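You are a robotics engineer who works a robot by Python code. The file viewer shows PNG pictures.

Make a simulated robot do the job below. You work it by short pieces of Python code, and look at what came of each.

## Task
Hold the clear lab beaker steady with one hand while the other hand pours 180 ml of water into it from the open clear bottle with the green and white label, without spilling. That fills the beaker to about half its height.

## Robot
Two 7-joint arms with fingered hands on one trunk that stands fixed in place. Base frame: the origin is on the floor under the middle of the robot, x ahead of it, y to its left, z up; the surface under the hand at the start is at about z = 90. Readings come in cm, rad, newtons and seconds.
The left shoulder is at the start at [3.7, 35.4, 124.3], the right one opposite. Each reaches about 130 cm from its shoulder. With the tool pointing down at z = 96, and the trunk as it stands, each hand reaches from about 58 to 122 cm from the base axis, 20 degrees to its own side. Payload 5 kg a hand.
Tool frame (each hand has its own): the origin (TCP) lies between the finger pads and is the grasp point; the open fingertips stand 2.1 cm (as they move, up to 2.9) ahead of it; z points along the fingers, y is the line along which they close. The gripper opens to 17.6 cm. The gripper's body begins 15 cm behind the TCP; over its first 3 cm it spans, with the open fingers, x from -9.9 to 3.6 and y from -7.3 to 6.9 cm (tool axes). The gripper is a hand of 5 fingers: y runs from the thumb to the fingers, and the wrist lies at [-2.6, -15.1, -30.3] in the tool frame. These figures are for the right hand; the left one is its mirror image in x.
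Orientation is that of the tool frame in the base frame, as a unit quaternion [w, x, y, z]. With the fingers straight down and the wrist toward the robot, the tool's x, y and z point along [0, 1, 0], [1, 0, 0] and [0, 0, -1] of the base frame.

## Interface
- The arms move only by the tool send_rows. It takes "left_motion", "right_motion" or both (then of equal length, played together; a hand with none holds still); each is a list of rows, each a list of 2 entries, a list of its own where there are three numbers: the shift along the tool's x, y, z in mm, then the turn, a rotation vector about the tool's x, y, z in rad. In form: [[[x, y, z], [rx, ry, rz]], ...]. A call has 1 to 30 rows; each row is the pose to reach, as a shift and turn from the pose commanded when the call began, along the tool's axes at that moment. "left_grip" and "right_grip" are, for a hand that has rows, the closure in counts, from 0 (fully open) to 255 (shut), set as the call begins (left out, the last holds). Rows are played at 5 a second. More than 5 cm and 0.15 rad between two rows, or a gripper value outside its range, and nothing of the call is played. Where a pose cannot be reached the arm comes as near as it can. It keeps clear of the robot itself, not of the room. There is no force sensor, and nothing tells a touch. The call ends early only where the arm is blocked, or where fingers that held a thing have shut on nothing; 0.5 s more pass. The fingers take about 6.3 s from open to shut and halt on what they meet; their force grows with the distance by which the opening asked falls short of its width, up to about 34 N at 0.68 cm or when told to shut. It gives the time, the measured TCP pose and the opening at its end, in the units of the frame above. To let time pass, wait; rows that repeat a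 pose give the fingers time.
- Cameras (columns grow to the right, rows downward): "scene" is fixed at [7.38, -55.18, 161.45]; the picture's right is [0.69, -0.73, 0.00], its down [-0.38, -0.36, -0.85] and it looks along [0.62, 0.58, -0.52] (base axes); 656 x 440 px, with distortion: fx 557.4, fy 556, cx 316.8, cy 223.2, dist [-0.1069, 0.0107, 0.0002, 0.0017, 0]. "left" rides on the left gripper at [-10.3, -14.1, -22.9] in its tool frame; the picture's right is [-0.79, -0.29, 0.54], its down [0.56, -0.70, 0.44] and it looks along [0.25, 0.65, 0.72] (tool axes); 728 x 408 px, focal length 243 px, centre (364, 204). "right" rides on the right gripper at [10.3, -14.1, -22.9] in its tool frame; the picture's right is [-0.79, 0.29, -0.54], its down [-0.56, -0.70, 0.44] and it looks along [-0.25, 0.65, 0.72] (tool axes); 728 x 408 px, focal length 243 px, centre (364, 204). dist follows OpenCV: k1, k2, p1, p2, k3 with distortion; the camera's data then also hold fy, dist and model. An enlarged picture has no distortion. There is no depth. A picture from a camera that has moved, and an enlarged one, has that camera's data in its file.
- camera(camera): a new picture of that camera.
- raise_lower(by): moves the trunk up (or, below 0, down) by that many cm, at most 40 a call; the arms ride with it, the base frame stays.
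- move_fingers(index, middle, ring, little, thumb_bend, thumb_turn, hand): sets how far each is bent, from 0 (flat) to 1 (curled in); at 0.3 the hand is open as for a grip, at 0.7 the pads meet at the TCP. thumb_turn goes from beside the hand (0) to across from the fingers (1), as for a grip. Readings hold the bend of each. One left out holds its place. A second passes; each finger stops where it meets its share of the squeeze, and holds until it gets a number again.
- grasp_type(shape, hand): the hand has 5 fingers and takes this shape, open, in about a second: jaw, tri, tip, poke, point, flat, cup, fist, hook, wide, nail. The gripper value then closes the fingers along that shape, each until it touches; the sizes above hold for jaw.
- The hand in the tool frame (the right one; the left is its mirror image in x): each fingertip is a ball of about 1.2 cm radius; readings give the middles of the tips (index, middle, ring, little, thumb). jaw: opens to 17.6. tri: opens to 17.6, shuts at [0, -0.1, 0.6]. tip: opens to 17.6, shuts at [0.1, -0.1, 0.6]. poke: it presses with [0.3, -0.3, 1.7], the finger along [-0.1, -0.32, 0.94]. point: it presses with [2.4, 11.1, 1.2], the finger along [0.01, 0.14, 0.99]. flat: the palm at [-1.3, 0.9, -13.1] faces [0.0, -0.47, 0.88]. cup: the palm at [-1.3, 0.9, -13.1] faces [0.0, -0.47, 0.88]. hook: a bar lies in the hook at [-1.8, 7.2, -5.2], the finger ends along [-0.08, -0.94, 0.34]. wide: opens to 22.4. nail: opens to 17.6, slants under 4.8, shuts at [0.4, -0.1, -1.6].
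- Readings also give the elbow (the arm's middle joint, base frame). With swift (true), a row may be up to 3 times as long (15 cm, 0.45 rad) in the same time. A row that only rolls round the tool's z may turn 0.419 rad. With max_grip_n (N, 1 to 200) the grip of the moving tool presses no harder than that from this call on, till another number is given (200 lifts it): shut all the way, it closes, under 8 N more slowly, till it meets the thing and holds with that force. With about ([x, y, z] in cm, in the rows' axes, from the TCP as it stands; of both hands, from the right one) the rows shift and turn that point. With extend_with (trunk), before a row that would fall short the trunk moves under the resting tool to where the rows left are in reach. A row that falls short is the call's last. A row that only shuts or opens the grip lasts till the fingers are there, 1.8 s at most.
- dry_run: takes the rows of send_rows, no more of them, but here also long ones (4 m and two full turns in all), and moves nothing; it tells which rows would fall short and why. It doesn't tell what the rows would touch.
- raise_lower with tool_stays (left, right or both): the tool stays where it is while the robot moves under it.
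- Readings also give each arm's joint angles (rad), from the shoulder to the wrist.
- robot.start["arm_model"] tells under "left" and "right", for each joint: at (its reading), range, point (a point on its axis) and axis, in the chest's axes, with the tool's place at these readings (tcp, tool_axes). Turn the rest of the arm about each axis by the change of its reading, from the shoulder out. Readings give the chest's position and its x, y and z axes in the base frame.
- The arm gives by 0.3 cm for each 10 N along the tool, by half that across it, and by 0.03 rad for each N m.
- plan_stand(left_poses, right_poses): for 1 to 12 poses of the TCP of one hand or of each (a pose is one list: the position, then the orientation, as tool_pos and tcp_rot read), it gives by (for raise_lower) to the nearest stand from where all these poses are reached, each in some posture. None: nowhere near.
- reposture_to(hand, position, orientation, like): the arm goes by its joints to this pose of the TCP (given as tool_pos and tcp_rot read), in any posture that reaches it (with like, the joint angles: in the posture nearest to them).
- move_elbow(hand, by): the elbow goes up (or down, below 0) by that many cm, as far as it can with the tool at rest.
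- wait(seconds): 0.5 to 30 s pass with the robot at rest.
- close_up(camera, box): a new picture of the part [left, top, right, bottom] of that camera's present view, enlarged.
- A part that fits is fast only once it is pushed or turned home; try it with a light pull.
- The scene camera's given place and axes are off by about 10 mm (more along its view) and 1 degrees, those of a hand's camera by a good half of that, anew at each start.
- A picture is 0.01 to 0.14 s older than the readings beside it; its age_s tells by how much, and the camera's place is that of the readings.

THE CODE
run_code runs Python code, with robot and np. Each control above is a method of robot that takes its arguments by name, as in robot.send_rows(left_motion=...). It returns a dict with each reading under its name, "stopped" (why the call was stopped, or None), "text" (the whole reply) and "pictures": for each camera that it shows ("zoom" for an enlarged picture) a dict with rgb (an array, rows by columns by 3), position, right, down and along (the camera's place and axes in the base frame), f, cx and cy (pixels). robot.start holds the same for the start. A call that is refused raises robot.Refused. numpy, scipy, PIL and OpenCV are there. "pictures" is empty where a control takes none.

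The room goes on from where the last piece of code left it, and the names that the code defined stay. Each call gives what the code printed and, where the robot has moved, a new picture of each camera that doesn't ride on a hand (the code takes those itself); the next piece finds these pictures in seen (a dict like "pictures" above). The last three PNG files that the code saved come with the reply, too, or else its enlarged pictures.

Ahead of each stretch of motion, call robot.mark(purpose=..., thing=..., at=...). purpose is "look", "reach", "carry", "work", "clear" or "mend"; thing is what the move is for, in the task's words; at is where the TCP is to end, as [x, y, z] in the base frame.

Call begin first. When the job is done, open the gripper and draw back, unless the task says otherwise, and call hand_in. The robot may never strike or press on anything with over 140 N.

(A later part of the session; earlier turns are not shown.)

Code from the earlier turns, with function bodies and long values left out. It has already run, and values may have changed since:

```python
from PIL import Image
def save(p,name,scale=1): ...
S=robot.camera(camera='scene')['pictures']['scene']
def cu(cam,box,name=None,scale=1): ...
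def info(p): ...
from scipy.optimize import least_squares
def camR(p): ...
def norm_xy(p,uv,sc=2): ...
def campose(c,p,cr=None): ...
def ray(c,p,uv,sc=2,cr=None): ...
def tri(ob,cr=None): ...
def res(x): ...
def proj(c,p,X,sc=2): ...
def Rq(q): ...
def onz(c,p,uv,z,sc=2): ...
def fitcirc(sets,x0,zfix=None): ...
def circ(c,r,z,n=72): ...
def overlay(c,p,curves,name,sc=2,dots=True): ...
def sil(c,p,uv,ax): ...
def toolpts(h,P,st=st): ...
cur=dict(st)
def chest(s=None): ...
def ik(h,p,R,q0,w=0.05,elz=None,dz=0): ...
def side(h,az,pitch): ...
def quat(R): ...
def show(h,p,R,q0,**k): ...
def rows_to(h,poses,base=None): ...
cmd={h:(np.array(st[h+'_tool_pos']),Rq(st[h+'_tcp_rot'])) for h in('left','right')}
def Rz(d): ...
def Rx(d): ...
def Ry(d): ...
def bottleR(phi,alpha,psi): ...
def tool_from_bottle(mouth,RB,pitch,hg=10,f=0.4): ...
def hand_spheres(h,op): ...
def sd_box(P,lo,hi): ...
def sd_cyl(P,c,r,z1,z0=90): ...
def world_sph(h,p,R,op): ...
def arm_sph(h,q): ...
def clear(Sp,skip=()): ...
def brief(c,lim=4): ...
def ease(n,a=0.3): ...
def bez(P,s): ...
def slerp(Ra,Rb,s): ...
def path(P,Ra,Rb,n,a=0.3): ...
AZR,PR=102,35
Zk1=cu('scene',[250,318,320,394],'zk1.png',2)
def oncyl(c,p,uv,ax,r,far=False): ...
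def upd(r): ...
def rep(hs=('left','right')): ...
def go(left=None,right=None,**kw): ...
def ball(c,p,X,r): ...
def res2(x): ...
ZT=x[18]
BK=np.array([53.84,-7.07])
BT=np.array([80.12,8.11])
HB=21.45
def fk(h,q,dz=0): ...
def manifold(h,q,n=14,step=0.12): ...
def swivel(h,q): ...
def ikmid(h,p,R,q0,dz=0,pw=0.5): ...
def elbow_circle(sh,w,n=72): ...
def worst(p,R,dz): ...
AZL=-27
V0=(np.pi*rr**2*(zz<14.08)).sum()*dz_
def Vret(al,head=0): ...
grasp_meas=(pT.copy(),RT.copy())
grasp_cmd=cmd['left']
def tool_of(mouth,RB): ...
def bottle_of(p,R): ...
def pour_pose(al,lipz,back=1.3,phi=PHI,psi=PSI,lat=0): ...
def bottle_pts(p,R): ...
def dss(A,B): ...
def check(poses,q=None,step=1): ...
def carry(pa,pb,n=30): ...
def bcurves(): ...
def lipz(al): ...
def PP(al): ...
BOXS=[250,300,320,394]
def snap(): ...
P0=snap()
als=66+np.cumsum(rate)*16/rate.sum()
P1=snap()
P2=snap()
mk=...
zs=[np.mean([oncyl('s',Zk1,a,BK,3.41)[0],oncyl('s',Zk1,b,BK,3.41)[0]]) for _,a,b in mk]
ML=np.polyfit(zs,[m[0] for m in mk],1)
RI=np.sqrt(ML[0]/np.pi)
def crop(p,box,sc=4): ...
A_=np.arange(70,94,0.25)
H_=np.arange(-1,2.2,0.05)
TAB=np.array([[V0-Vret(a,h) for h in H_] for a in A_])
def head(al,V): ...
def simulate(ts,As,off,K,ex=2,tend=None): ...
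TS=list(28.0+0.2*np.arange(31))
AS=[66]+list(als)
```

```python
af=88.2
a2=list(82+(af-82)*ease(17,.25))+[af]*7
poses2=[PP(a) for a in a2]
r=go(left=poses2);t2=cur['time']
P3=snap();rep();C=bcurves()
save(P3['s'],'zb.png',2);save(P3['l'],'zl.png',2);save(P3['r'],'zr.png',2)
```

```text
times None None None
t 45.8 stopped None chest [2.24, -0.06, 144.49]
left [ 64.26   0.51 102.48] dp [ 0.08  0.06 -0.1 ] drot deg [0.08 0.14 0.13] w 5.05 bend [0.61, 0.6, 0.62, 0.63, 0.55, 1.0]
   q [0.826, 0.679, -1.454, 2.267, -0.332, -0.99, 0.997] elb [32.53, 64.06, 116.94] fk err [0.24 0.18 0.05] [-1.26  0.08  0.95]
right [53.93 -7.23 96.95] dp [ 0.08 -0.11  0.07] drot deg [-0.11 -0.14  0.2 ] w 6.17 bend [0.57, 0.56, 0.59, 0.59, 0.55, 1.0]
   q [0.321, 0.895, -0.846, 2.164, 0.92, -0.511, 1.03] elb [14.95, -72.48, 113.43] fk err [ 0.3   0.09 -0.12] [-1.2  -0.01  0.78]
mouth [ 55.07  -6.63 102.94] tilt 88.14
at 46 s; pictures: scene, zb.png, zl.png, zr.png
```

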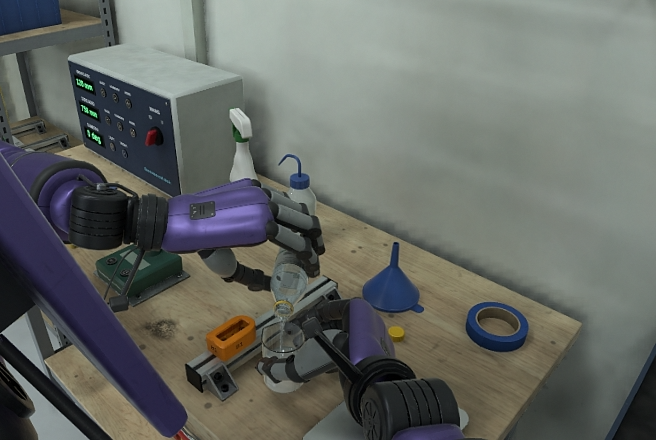

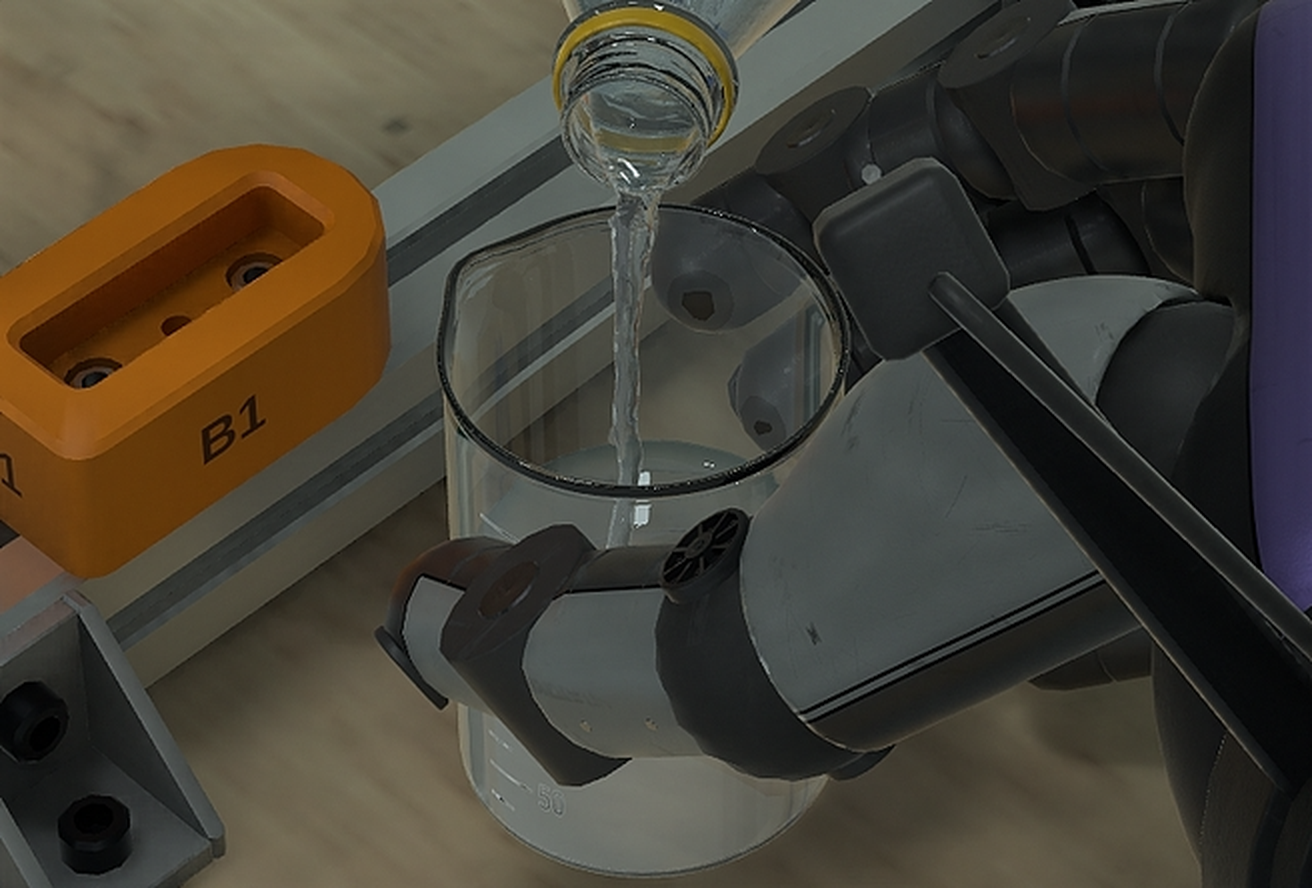

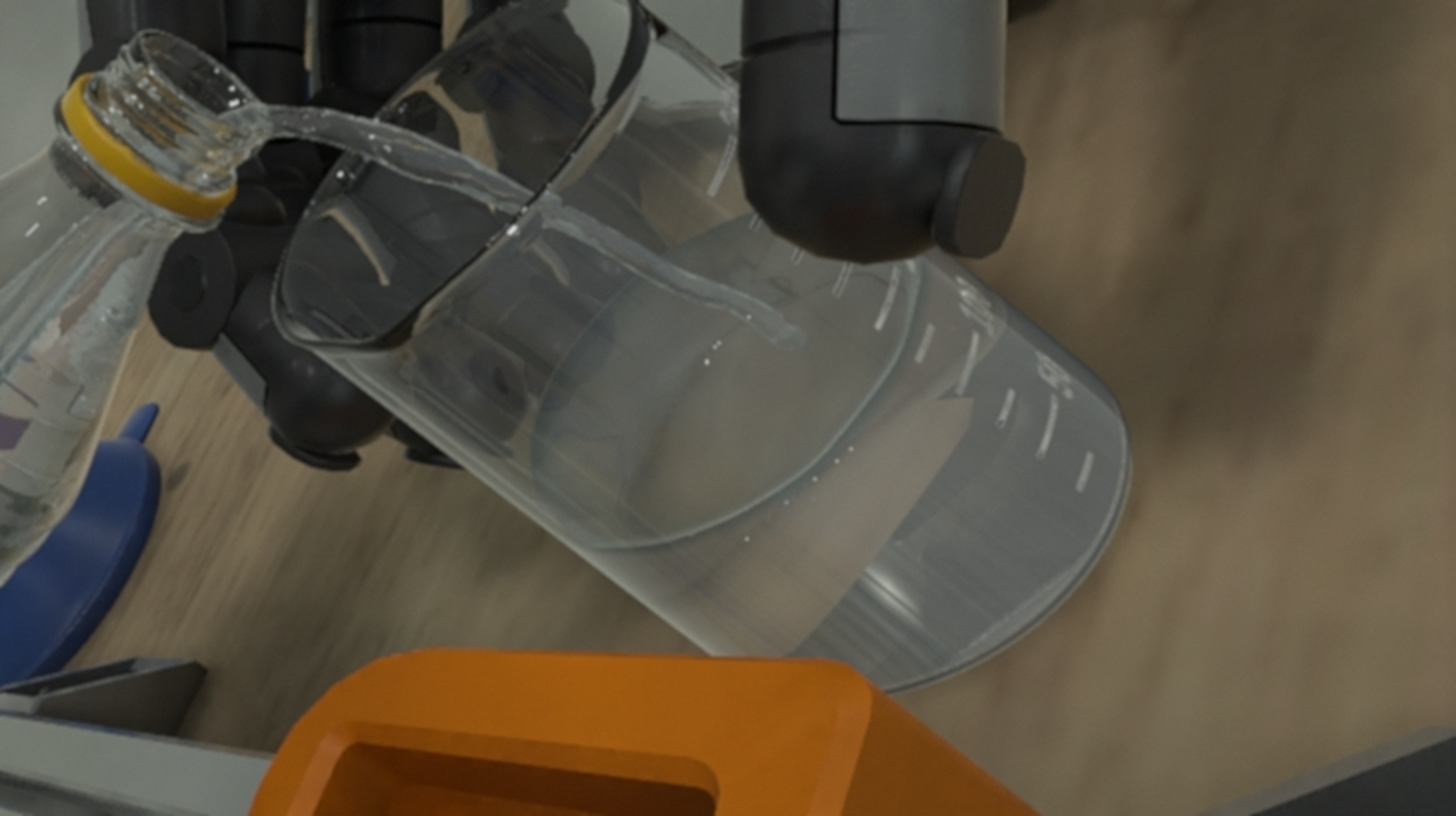

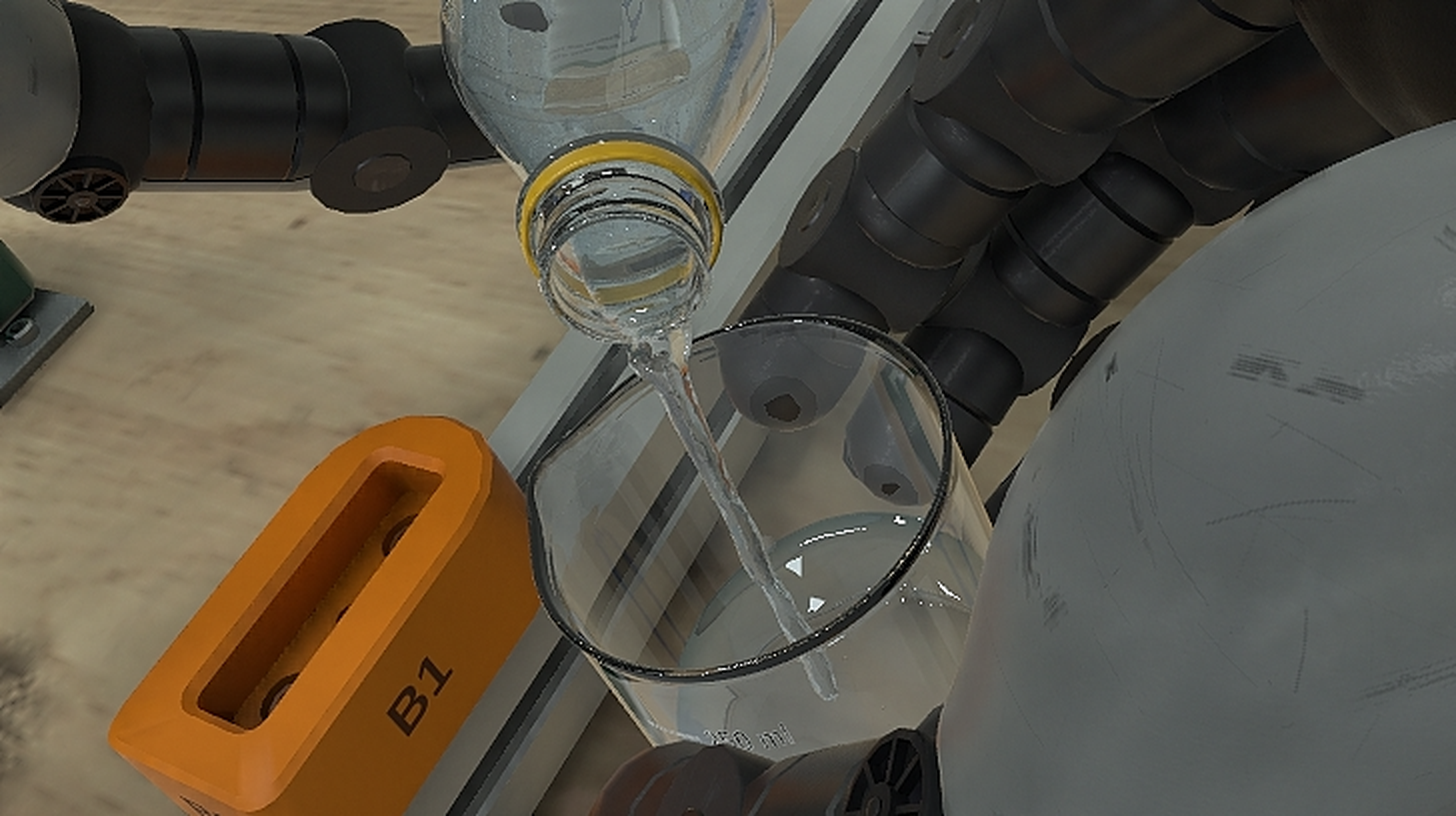

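```python
from scipy.ndimage import map_coordinates,gaussian_filter,gaussian_filter1d
for uv in[(660,440),(700,445),(730,455),(580,452)]:print(np.polyval(ML,oncyl('s',P3['s'],uv,BK,RI,True)[0]),oncyl('s',P3['s'],uv,BK,RI,True)[1])
Vs=np.arange(118,215,1.0);angs=np.radians(np.r_[np.arange(27,41,1.5),np.arange(58,66,2)])
GR=np.array([proj('s',P3['s'],np.c_[BK[0]+RI*np.cos(angs),BK[1]+RI*np.sin(angs),np.full(len(angs),(v-ML[1])/ML[0])],1) for v in Vs])
def prof(p):
    a=p['rgb'].astype(float);g=(a[...,2]-a[...,0])/(a.sum(2)+10)*300
    return np.median(map_coordinates(g,[GR[...,1],GR[...,0]],order=1),axis=1)
ref=(prof(P0['s'])+prof(P2['s']))/2
def level(p):
    d=prof(p)-ref;g=-gaussian_filter1d(d,1.5,order=1);i=np.argmax(g);return Vs[i],g[i],np.sort(g[np.abs(Vs-Vs[i])>6])[-1]
import time;t0=time.time();print(level(P3['s']),time.time()-t0);print((prof(P3['s'])-ref).round(0))
T2=TS+[40.7]+list(40.7+0.2*np.arange(1,len(a2)+1));A2=AS+[82]+a2
fits=[]
for ex in(1.5,2,2.5):
    def rs(x):
        o=simulate(T2,A2,x[0],x[1],ex,46);return (np.interp([34.5,38.6,45.8],o[:,0],o[:,1])-[15,34.5,139])/[3,1.5,2]
    s=least_squares(rs,[-1.9,31],diff_step=1e-3);o=simulate(T2,A2,*s.x,ex,58);fits.append((*s.x,ex))
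    print(ex,s.x,s.fun,[(t,o[np.searchsorted(o[:,0],t),1:3]) for t in(45.8,48,49.8,52,54,57)])
```

```text
136.66537579943315 42.001805209544045
135.72356255228397 28.91989641265604
133.73289806106277 18.584929280316633
136.69062759651433 68.31602138961836
(np.float64(136.0), np.float64(3.72105322388633), np.float64(0.27117461177700475)) 0.01815652847290039
[21. 20. 20. 20. 20. 20. 20. 20. 21. 21. 22. 23. 23. 24. 24. 25. 24. 20. 15. 11.  8.  4.  2.  2.  1.  1.  1.  1.  1.  1.  2.  1.  1.  1.  1.  1.  1.
  1.  1.  1.  1.  1.  1.  1.  1.  1.  1.  1.  1.  1.  1.  1.  1.  1.  1.  1.  1.  1.  1.  1.  1.  2.  2.  1.  1.  1.  1.  0.  0.  0.  0. -0.  0.  0.
  0.  0.  2.  2.  2.  3.  2.  1.  2.  2.  2.  2.  2.  2.  2.  2.  2.  2.  1.  1.  0.  1.  1.]
1.5 [-3.07 62.49] [ 0.43 -0.07 -0.06] [(45.8, array([138.88,  13.36])), (48, array([157.27,   5.14])), (49.8, array([164.12,   2.81])), (52, array([168.7 ,   1.53])), (54, array([171.13,   0.96])), (57, array([173.29,   0.54]))]
2 [-2.51 56.9 ] [ 0.06 -0.01 -0.01] [(45.8, array([138.99,  12.88])), (48, array([157.32,   5.44])), (49.8, array([164.91,   3.28])), (52, array([170.57,   2.02])), (54, array([173.95,   1.42])), (57, array([177.36,   0.91]))]
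2.5 [-1.87 43.94] [-0.19  0.03  0.02] [(45.8, array([139.04,  12.77])), (48, array([157.65,   5.71])), (49.8, array([165.79,   3.62])), (52, array([172.2 ,   2.36])), (54, array([176.23,   1.73])), (57, array([180.51,   1.18]))]
at 46 s; pictures: none, as the robot has not moved
```

```python
fits=[]
for ex in(2,2.5):
    def rs(x):
        o=simulate(T2,A2,x[0],x[1],ex,46);return (np.interp([34.5,38.6,45.8],o[:,0],o[:,1])-[15,34.5,135.5])/[3,1.5,2]
    s=least_squares(rs,[-1.9,31],diff_step=1e-3);fits.append((*s.x,ex))
def plan3(d):
    up=list(af+d*ease(4,.4))+[af+d]*4 if d>0 else []
    top=af+max(d,0)
    return up+list(top+(66-top)*ease(12,.3))
def final(V,d,off,K,ex):
    A=[af]+plan3(d);Tt=0.2*np.arange(len(A));t=-0.15
    while t<Tt[-1]:
        V+=K*max(0,head(np.interp(t-0.25,Tt,A)+off,V))**ex*0.02;t+=0.02
    return V
ds=np.r_[0,0.01,np.arange(0.25,3.1,0.25)];Vn=np.arange(140,186,2.5)
FT=np.array([[np.mean([final(v,d,*f) for f in fits]) for d in ds] for v in Vn])
DL=np.array([np.interp(180.5,row,ds) for row in FT]);print(fits,np.c_[Vn,DL].T)
p=robot.close_up(camera='scene',box=BOXS)['pictures']['zoom'];V,g,g2=level(p)
ok=g>1.2 and g>2*g2 and 145<V<178
d=float(np.interp(V,Vn,DL)) if ok else 0
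r=go(left=[PP(a) for a in plan3(d)])
print('V',V,g,g2,'extra',d);rep()
P4=snap();print(level(P4['s']))
save(P4['s'],'zb.png',2);save(cu('left',[440,190,600,330]),'zl.png',2);save(P4['r'],'zr.png',2)
```

```text
[(np.float64(-2.3346593240664193), np.float64(46.22614542698284), 2), (np.float64(-1.6177286990341473), np.float64(33.756488856386014), 2.5)] [[140.   142.5  145.   147.5  150.   152.5  155.   157.5  160.   162.5  165.   167.5  170.   172.5  175.   177.5  180.   182.5  185.  ]
 [  1.99   1.93   1.87   1.8    1.73   1.65   1.57   1.48   1.38   1.27   1.14   1.01   0.84   0.64   0.38   0.01   0.     0.     0.  ]]
V 172.0 3.8286836687986567 0.49027353263183193 extra 0.6765074447736668
t 54.5 stopped None chest [2.26, -0.12, 144.57]
left [ 63.71   0.57 102.76] dp [ 0.1   0.08 -0.03] drot deg [ 0.15 -0.21  0.23] w 5.05 bend [0.61, 0.6, 0.62, 0.63, 0.55, 1.0]
   q [0.841, 0.752, -1.36, 2.246, -0.042, -0.817, 1.185] elb [31.7, 66.92, 118.63] fk err [ 0.28  0.03 -0.07] [-1.22 -0.07  0.83]
right [53.92 -7.23 96.95] dp [ 0.07 -0.11  0.07] drot deg [-0.17 -0.22  0.17] w 6.17 bend [0.57, 0.56, 0.59, 0.59, 0.55, 1.0]
   q [0.321, 0.895, -0.846, 2.164, 0.92, -0.511, 1.028] elb [14.78, -72.78, 113.48] fk err [ 0.33  0.03 -0.04] [-1.17 -0.07  0.86]
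times None None None
(np.float64(185.0), np.float64(3.2619247885538125), np.float64(0.396443345779958))
at 54 s; pictures: scene, zb.png, zl.png, zr.png
```

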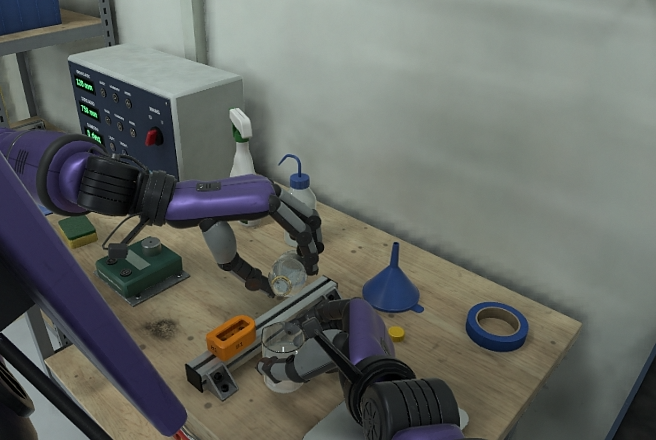

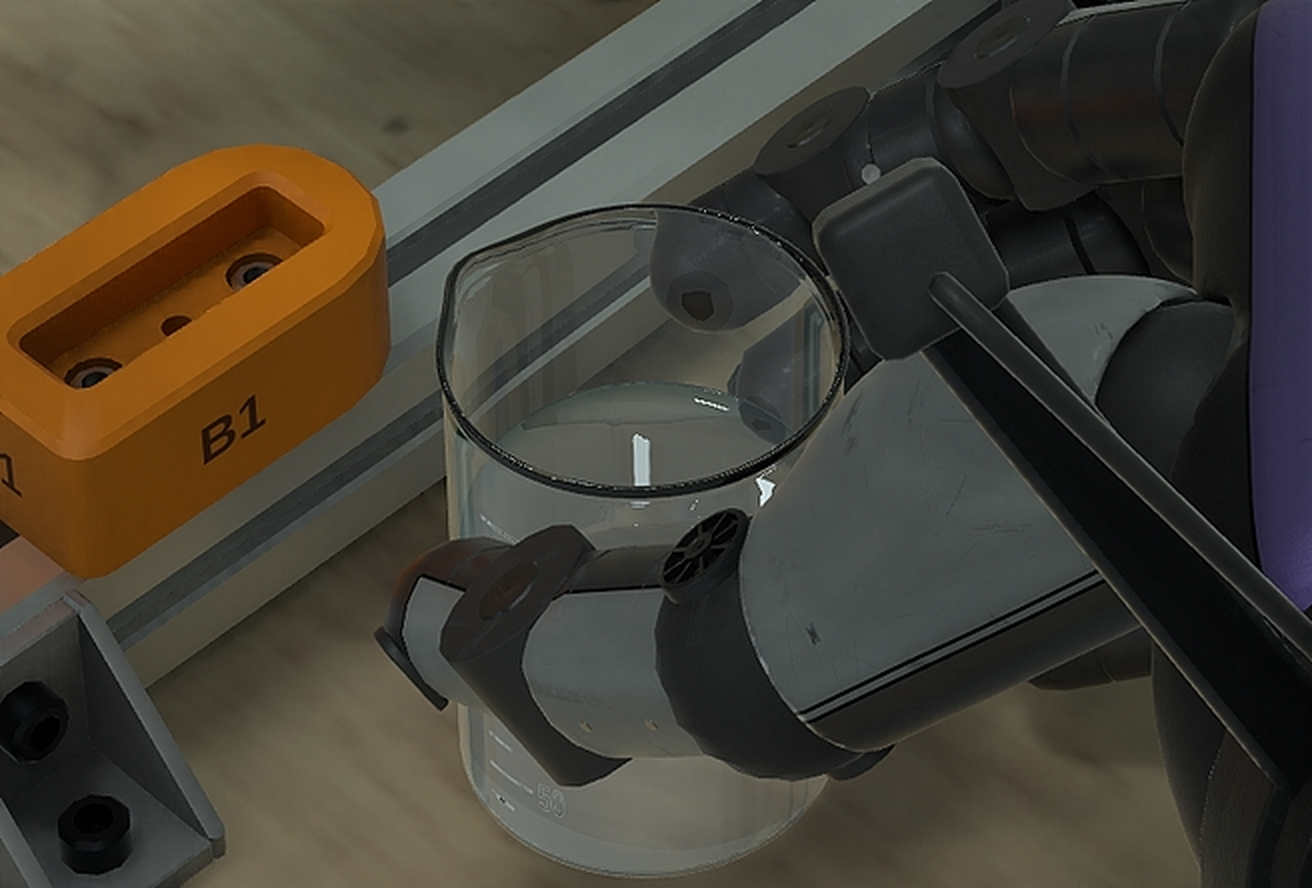

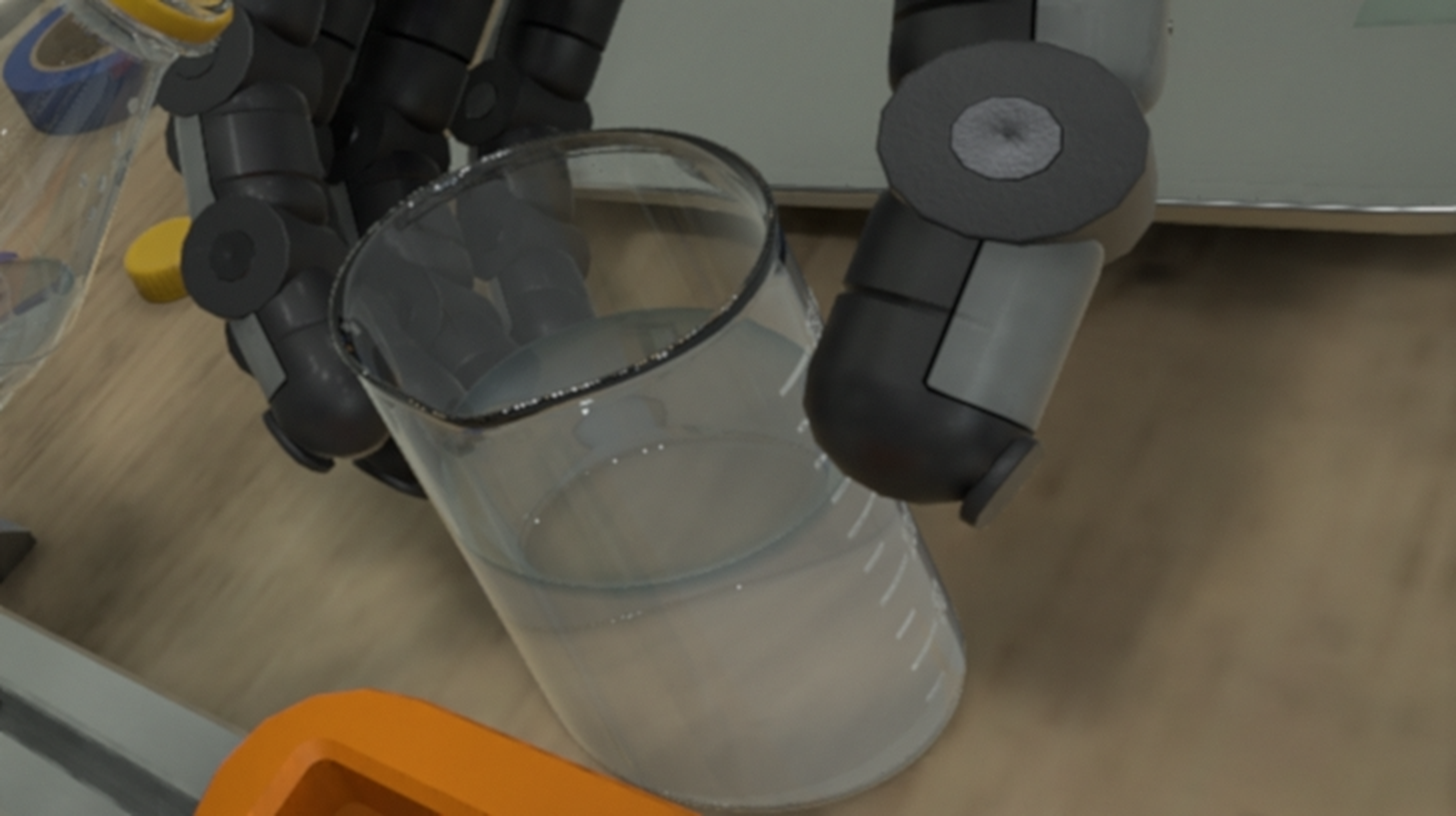

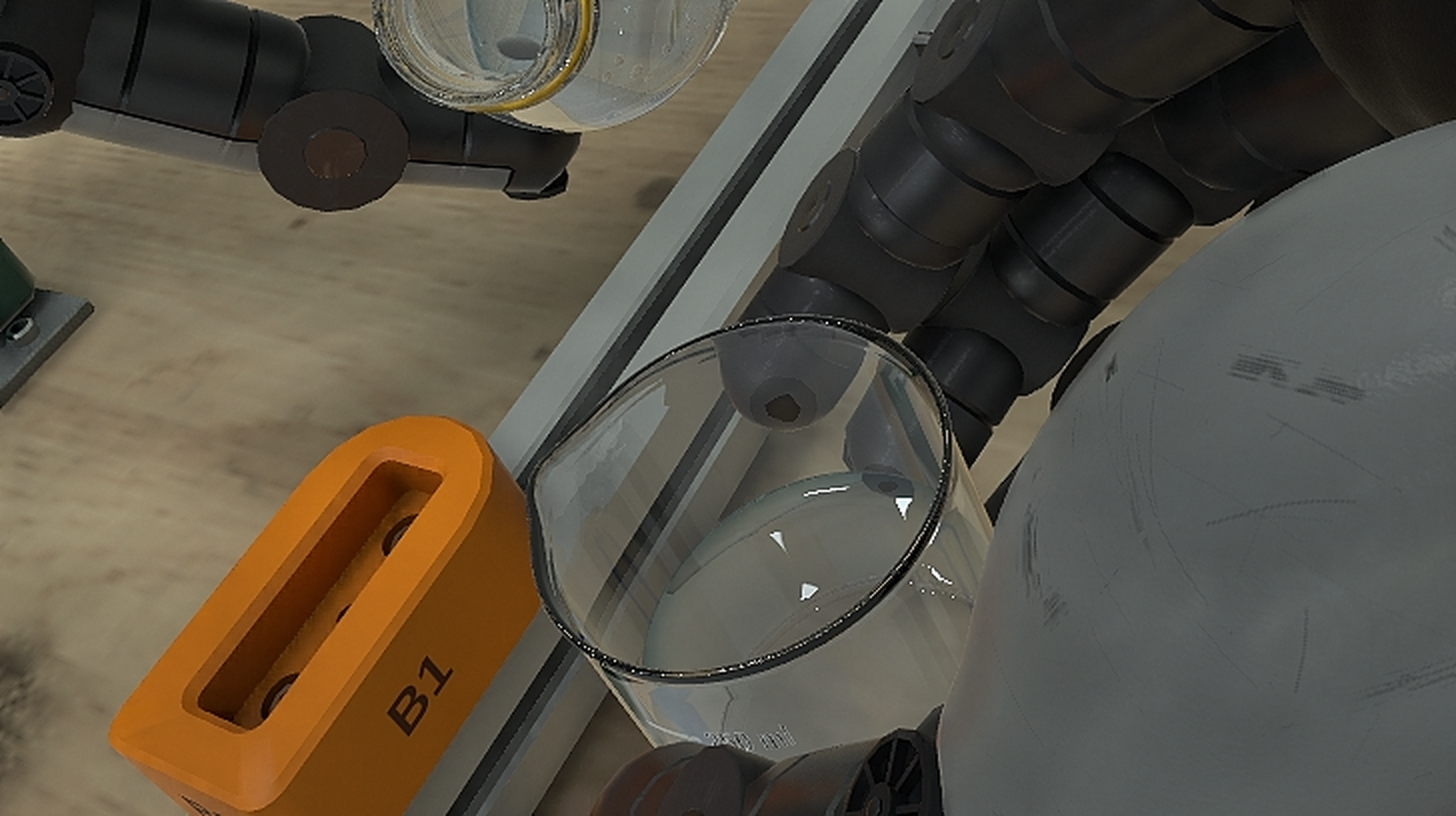

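```python
fw=[grasp_cmd]+carry(grasp_cmd,cmd['left'],26)
back=fw[::-1][1:]
robot.mark(purpose='carry',thing='the open clear bottle with the green and white label',at=[float(v) for v in grasp_cmd[0]])
r=go(left=back);rep();print(grasp_meas[0],cur['left_fingertips'])
C=[circ(BT,1.28,ZT+HB),circ(BT,3.1,ZT+.5)]
Zb4=cu('scene',[265,170,385,290]);overlay('s',Zb4,C,'zb.png')
Zr8=cu('right',[270,50,450,190]);overlay('r',Zr8,C,'zr.png')
print(level(cu('scene',BOXS)))
```

```text
t 59.8 stopped None chest [2.27, 0.05, 144.37]
left [80.27  8.05 99.44] dp [ 0.06 -0.01 -0.04] drot deg [ 0.24 -0.4  -0.11] w 5.05 bend [0.61, 0.6, 0.62, 0.63, 0.55, 1.0]
   q [0.251, 0.169, -0.794, 1.883, -0.794, -1.248, 2.393] elb [16.57, 41.04, 96.78] fk err [0.26 0.19 0.18] [-1.24  0.09  1.08]
right [53.93 -7.23 96.95] dp [ 0.08 -0.11  0.07] drot deg [-0.09 -0.28  0.12] w 6.17 bend [0.57, 0.56, 0.59, 0.59, 0.55, 1.0]
   q [0.321, 0.895, -0.846, 2.164, 0.92, -0.513, 1.03] elb [14.83, -72.4, 114.03] fk err [ 0.3   0.19 -0.3 ] [-1.2   0.09  0.6 ]
[80.19  8.15 99.42] [[-1.06, 3.29, 0.73], [1.92, 3.49, 0.62], [4.77, 3.01, 0.08], [7.44, 3.11, -2.14], [-0.09, -4.61, 0.53]]
(np.float64(185.0), np.float64(3.6244905148080067), np.float64(0.355349022633819))
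at 60 s; pictures: scene, zb.png, zr.png
```

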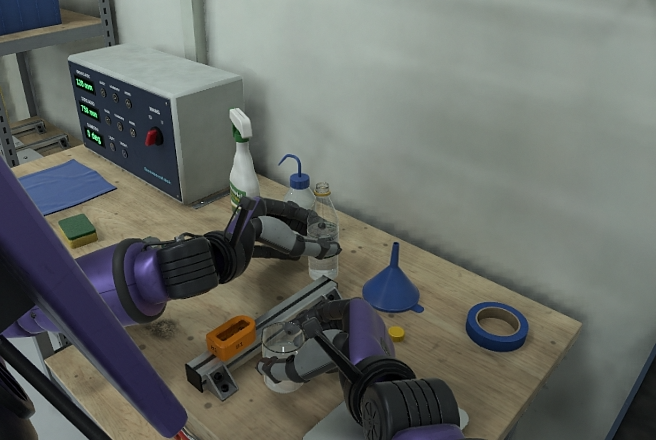

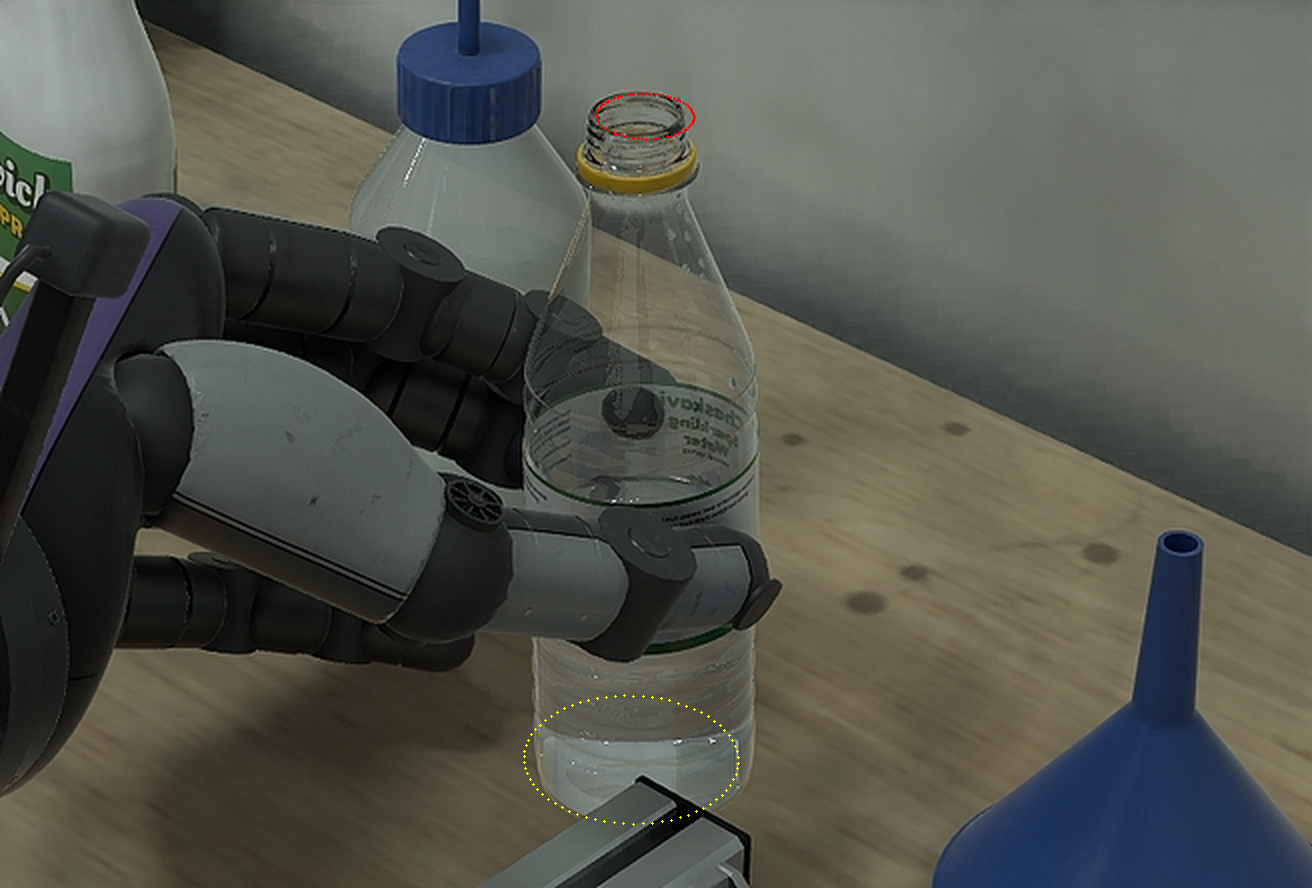

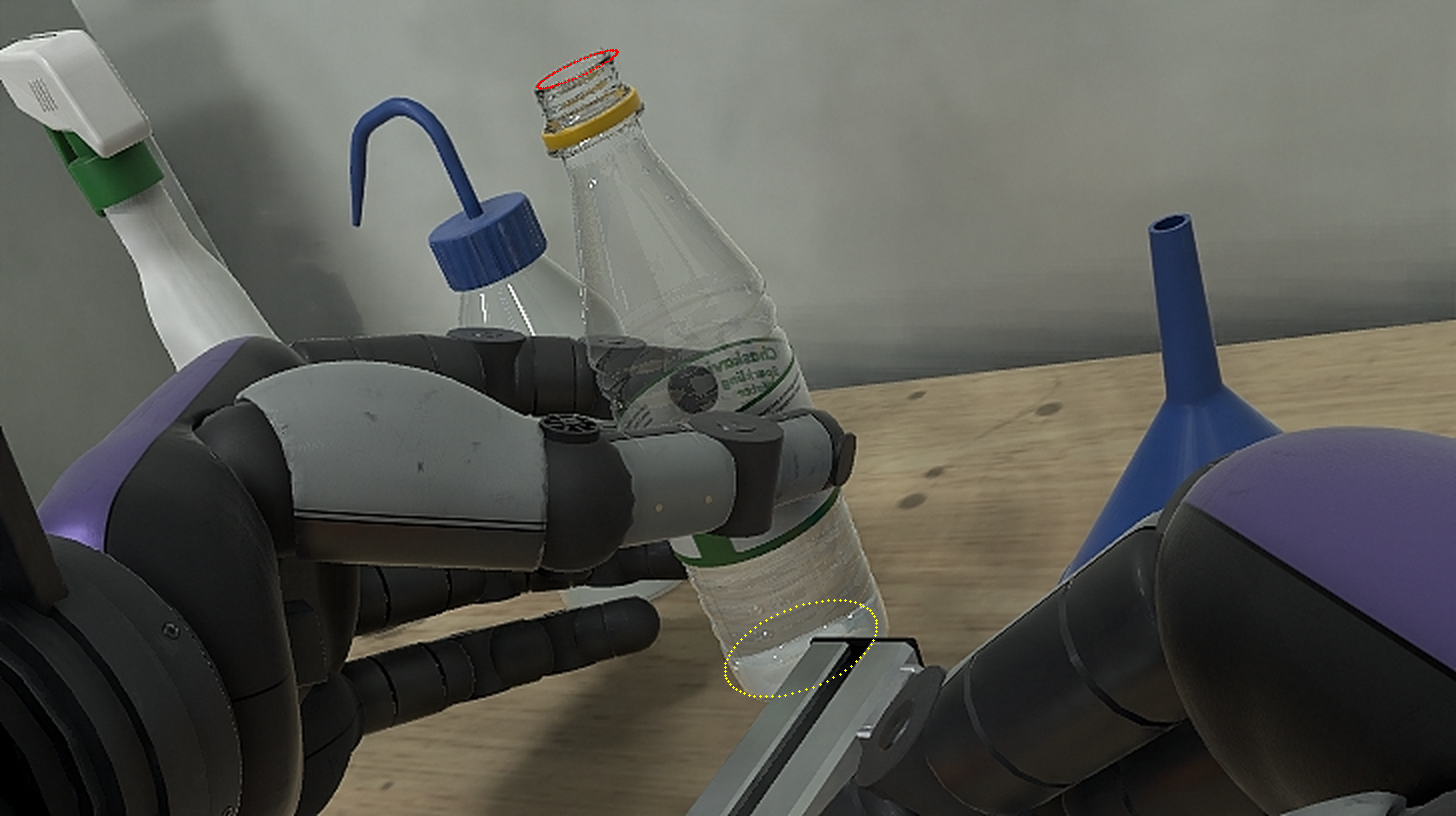

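```python
eL=cmd['left'][0]-12*Rz(AZL)[:,0]+[0,3,15];eR=cmd['right'][0]-15*Rz(AZR)[:,0]+[0,0,13]
outL=path([cmd['left'][0],cmd['left'][0]-9*Rz(AZL)[:,0]+[0,0,7],eL],cmd['left'][1],cmd['left'][1],13,.35)
outR=path([cmd['right'][0],eR],cmd['right'][1],cmd['right'][1],13,.35)
for h,pp in(('left',outL),('right',outR)):
    mins={}
    for p,R in pp:
        for k,v in clear(world_sph(h,p,R,10.2)).items():mins[k]=min(v,mins.get(k,99))
    print(h,brief(mins));assert min(mins.values())>0.7
t=robot.dry_run(left_motion=rows_to('left',outL),right_motion=rows_to('right',outR))['text'];print(t);assert t.startswith('every row')
robot.mark(purpose='clear',thing='the bottle and the clear lab beaker',at=[float(v) for v in eL])
r=go(left=[cmd['left']],right=[cmd['right']],left_grip=108,right_grip=100);rep()
assert cur['left_gripper_width']>8 and cur['right_gripper_width']>8
r=go(left=outL,right=outR);rep()
Zf=cu('scene',BOXS);print(level(Zf))
Zf1=cu('scene',[250,318,320,394],'zk1.png',2)
Zf2=cu('scene',[170,170,470,420],'zs2.png',2)
save(robot.camera(camera='right')['pictures']['right'],'r.png',2)
```

```text
left {'bottle': 1.6, 'wash': 2.1, 'table': 2.5}
right {'table': 1.0, 'beaker': 1.3, 'scale': 2.6, 'brk': 3.7}
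every row is in reach
left fingertips at the last pose, as now bent (base frame): [[71.9, 19.1, 115.1], [71.0, 19.8, 112.4], [69.2, 20.1, 109.9], [66.6, 21.6, 108.4], [67.8, 12.3, 114.3]]
right fingertips at the last pose, as now bent (base frame): [[60.7, -19.8, 110.5], [61.3, -21.4, 108.1], [61.1, -23.7, 106.1], [62.2, -26.8, 105.1], [52.3, -22.4, 109.7]]
t 61.4 stopped None chest [2.25, 0.05, 144.37]
left [80.25  8.07 99.4 ] dp [ 0.04  0.01 -0.08] drot deg [ 0.24 -0.4  -0.11] w 10.12 bend [0.47, 0.47, 0.47, 0.47, 0.47, 1.0]
   q [0.251, 0.169, -0.794, 1.881, -0.794, -1.248, 2.391] elb [16.47, 41.42, 97.15] fk err [0.28 0.2  0.08] [-1.22  0.1   0.98]
right [53.93 -7.24 96.97] dp [ 0.08 -0.12  0.09] drot deg [-0.11 -0.14  0.2 ] w 10.56 bend [0.46, 0.46, 0.46, 0.46, 0.46, 1.0]
   q [0.323, 0.895, -0.846, 2.164, 0.922, -0.513, 1.03] elb [14.83, -72.4, 114.03] fk err [ 0.35  0.21 -0.19] [-1.15  0.11  0.71]
t 64.5 stopped None chest [2.24, 0.06, 144.37]
left [ 69.61  16.74 114.38] dp [ 0.09  0.23 -0.1 ] drot deg [ 0.09  0.06 -0.14] w 10.14 bend [0.47, 0.47, 0.47, 0.47, 0.47, 1.0]
   q [0.194, 0.288, -0.724, 2.37, -0.667, -1.51, 2.126] elb [13.7, 47.62, 97.08] fk err [ 0.11  0.26 -0.03] [-1.39  0.16  0.87]
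right [ 57.09 -21.8  110.19] dp [ 0.12 -0.01  0.31] drot deg [-0.11 -0.14  0.2 ] w 10.57 bend [0.46, 0.46, 0.46, 0.46, 0.46, 1.0]
   q [0.475, 1.26, -0.766, 2.206, 1.604, -0.461, 0.679] elb [12.5, -81.86, 129.8] fk err [ 0.15  0.21 -0.26] [-1.35  0.11  0.64]
(np.float64(177.0), np.float64(3.1887748522244506), np.float64(0.3153816035786263))
at 64 s; pictures: scene, zk1.png, zs2.png, r.png
```

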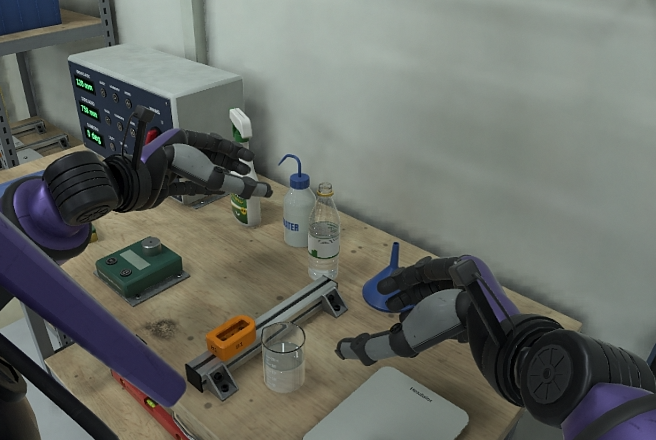

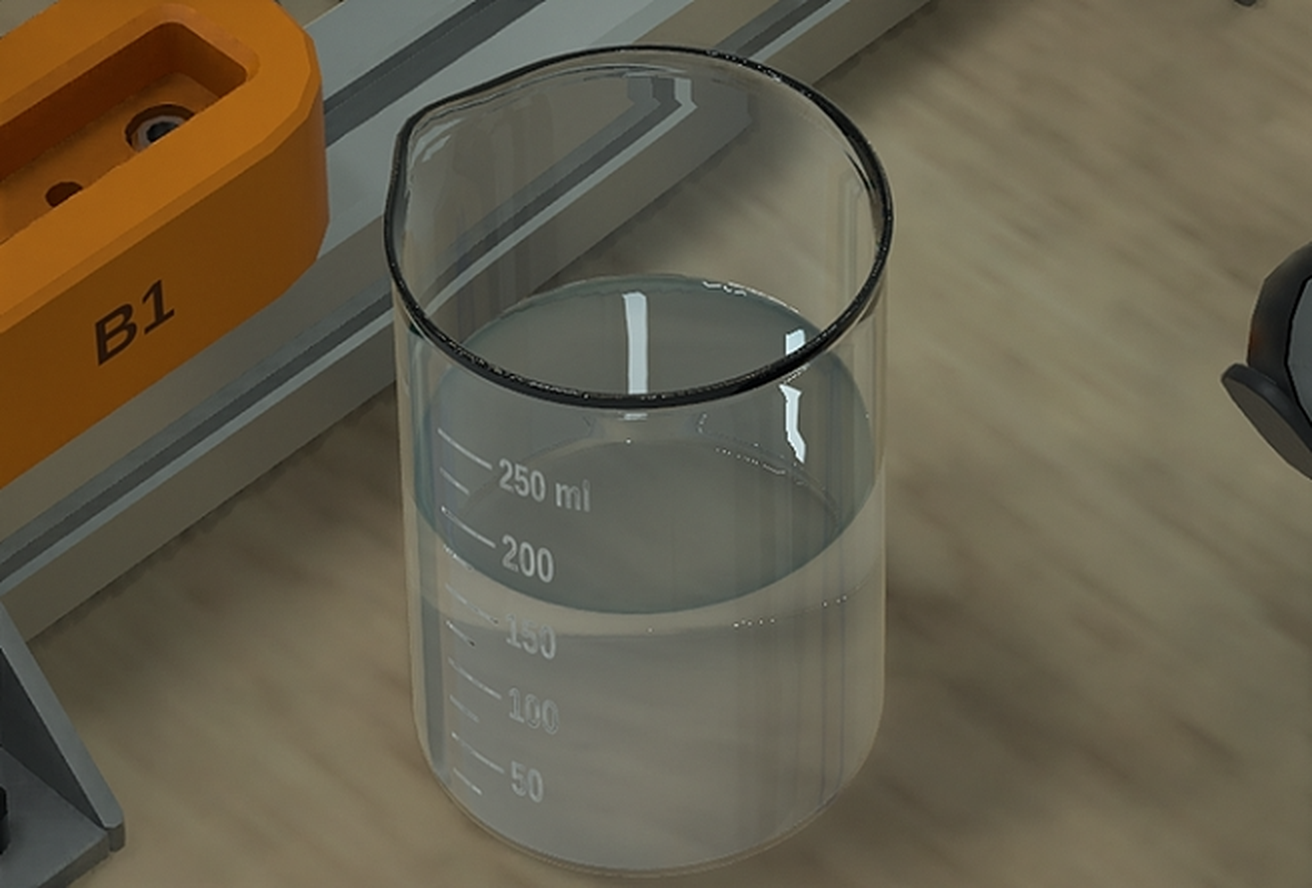

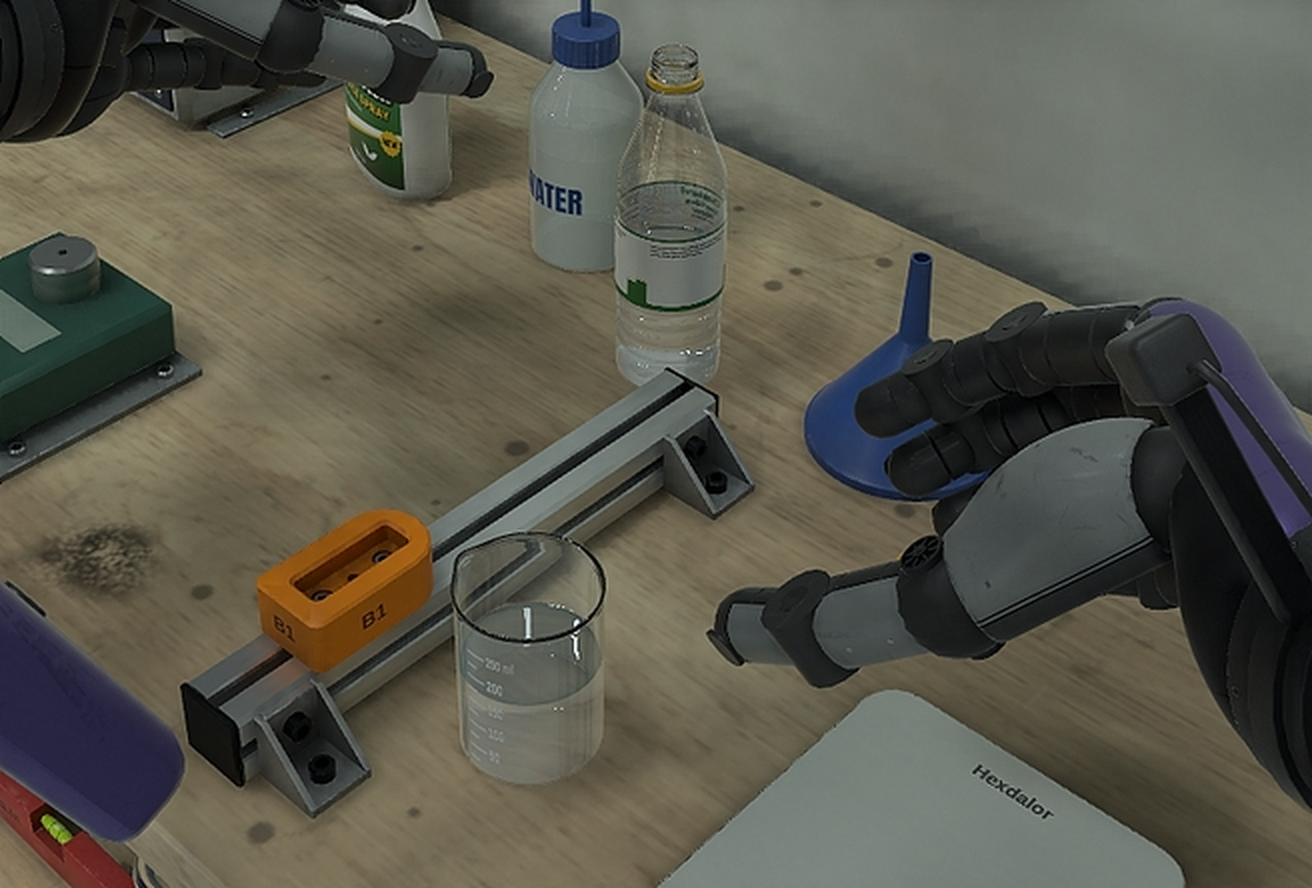

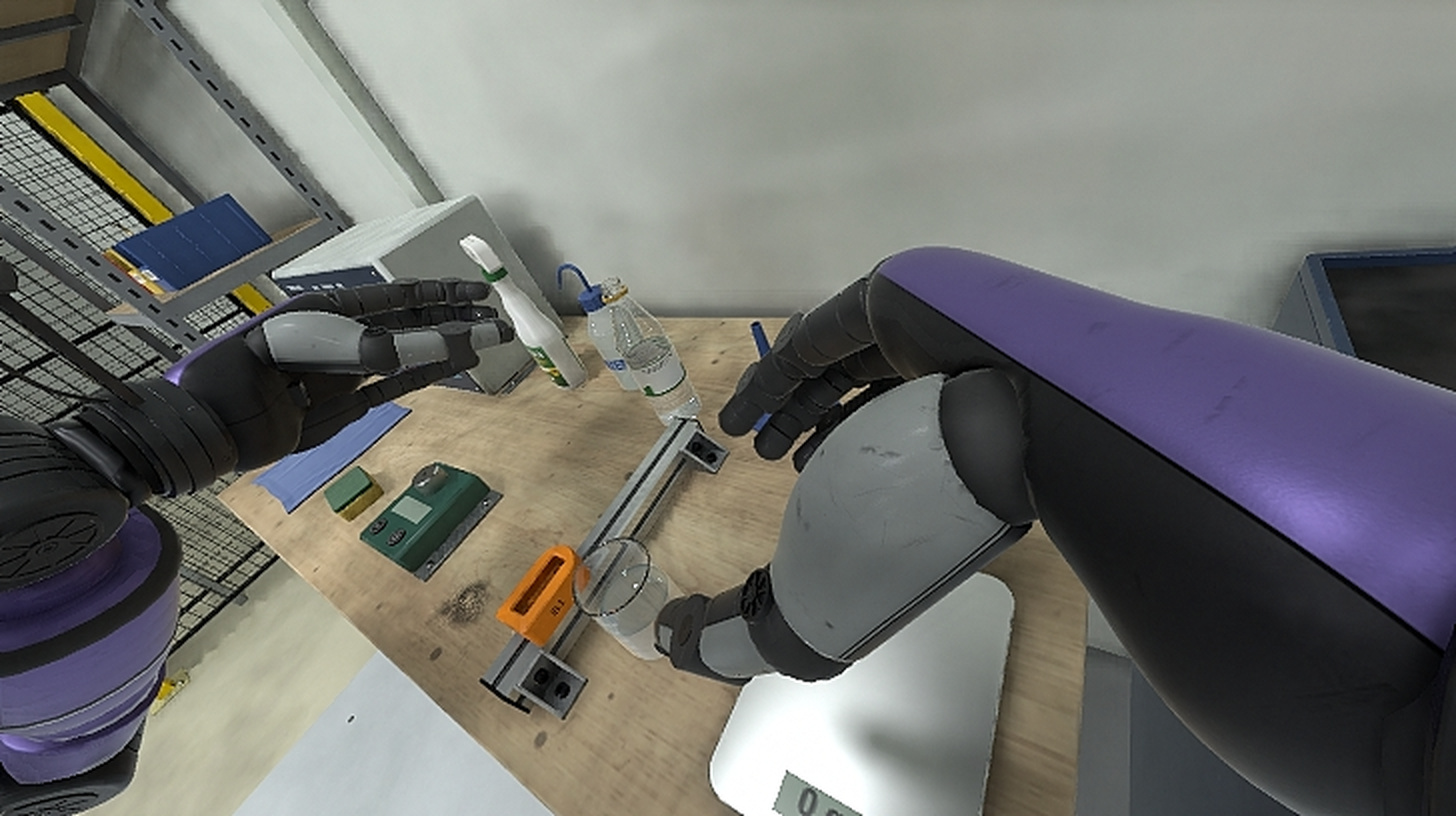

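```python
n=[np.polyval(ML,oncyl('s',Zf1,uv,BK,RI)[0]) for uv in[(650,614),(560,604),(760,590)]]
f=[np.polyval(ML,oncyl('s',Zf1,uv,BK,RI,True)[0]) for uv in[(650,274),(560,287),(760,295)]]
print(np.array(n),np.array(f),(np.mean(n)+np.mean(f))/2)
Sf=robot.camera(camera='scene')['pictures']['scene']
Image.fromarray(np.hstack([S['rgb'],Sf['rgb']])).save('cmp.png')
```

```text
[171.78 171.65 171.37] [177.98 179.26 176.46] 174.7500067461088
at 64 s; pictures: cmp.png
```

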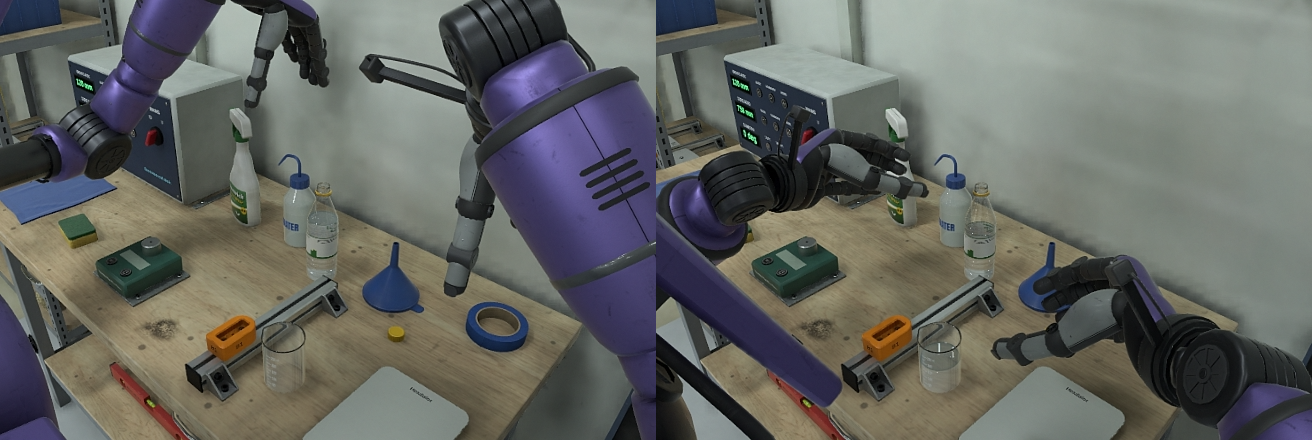

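Request:
hand_in()

```text
Handed in.
```

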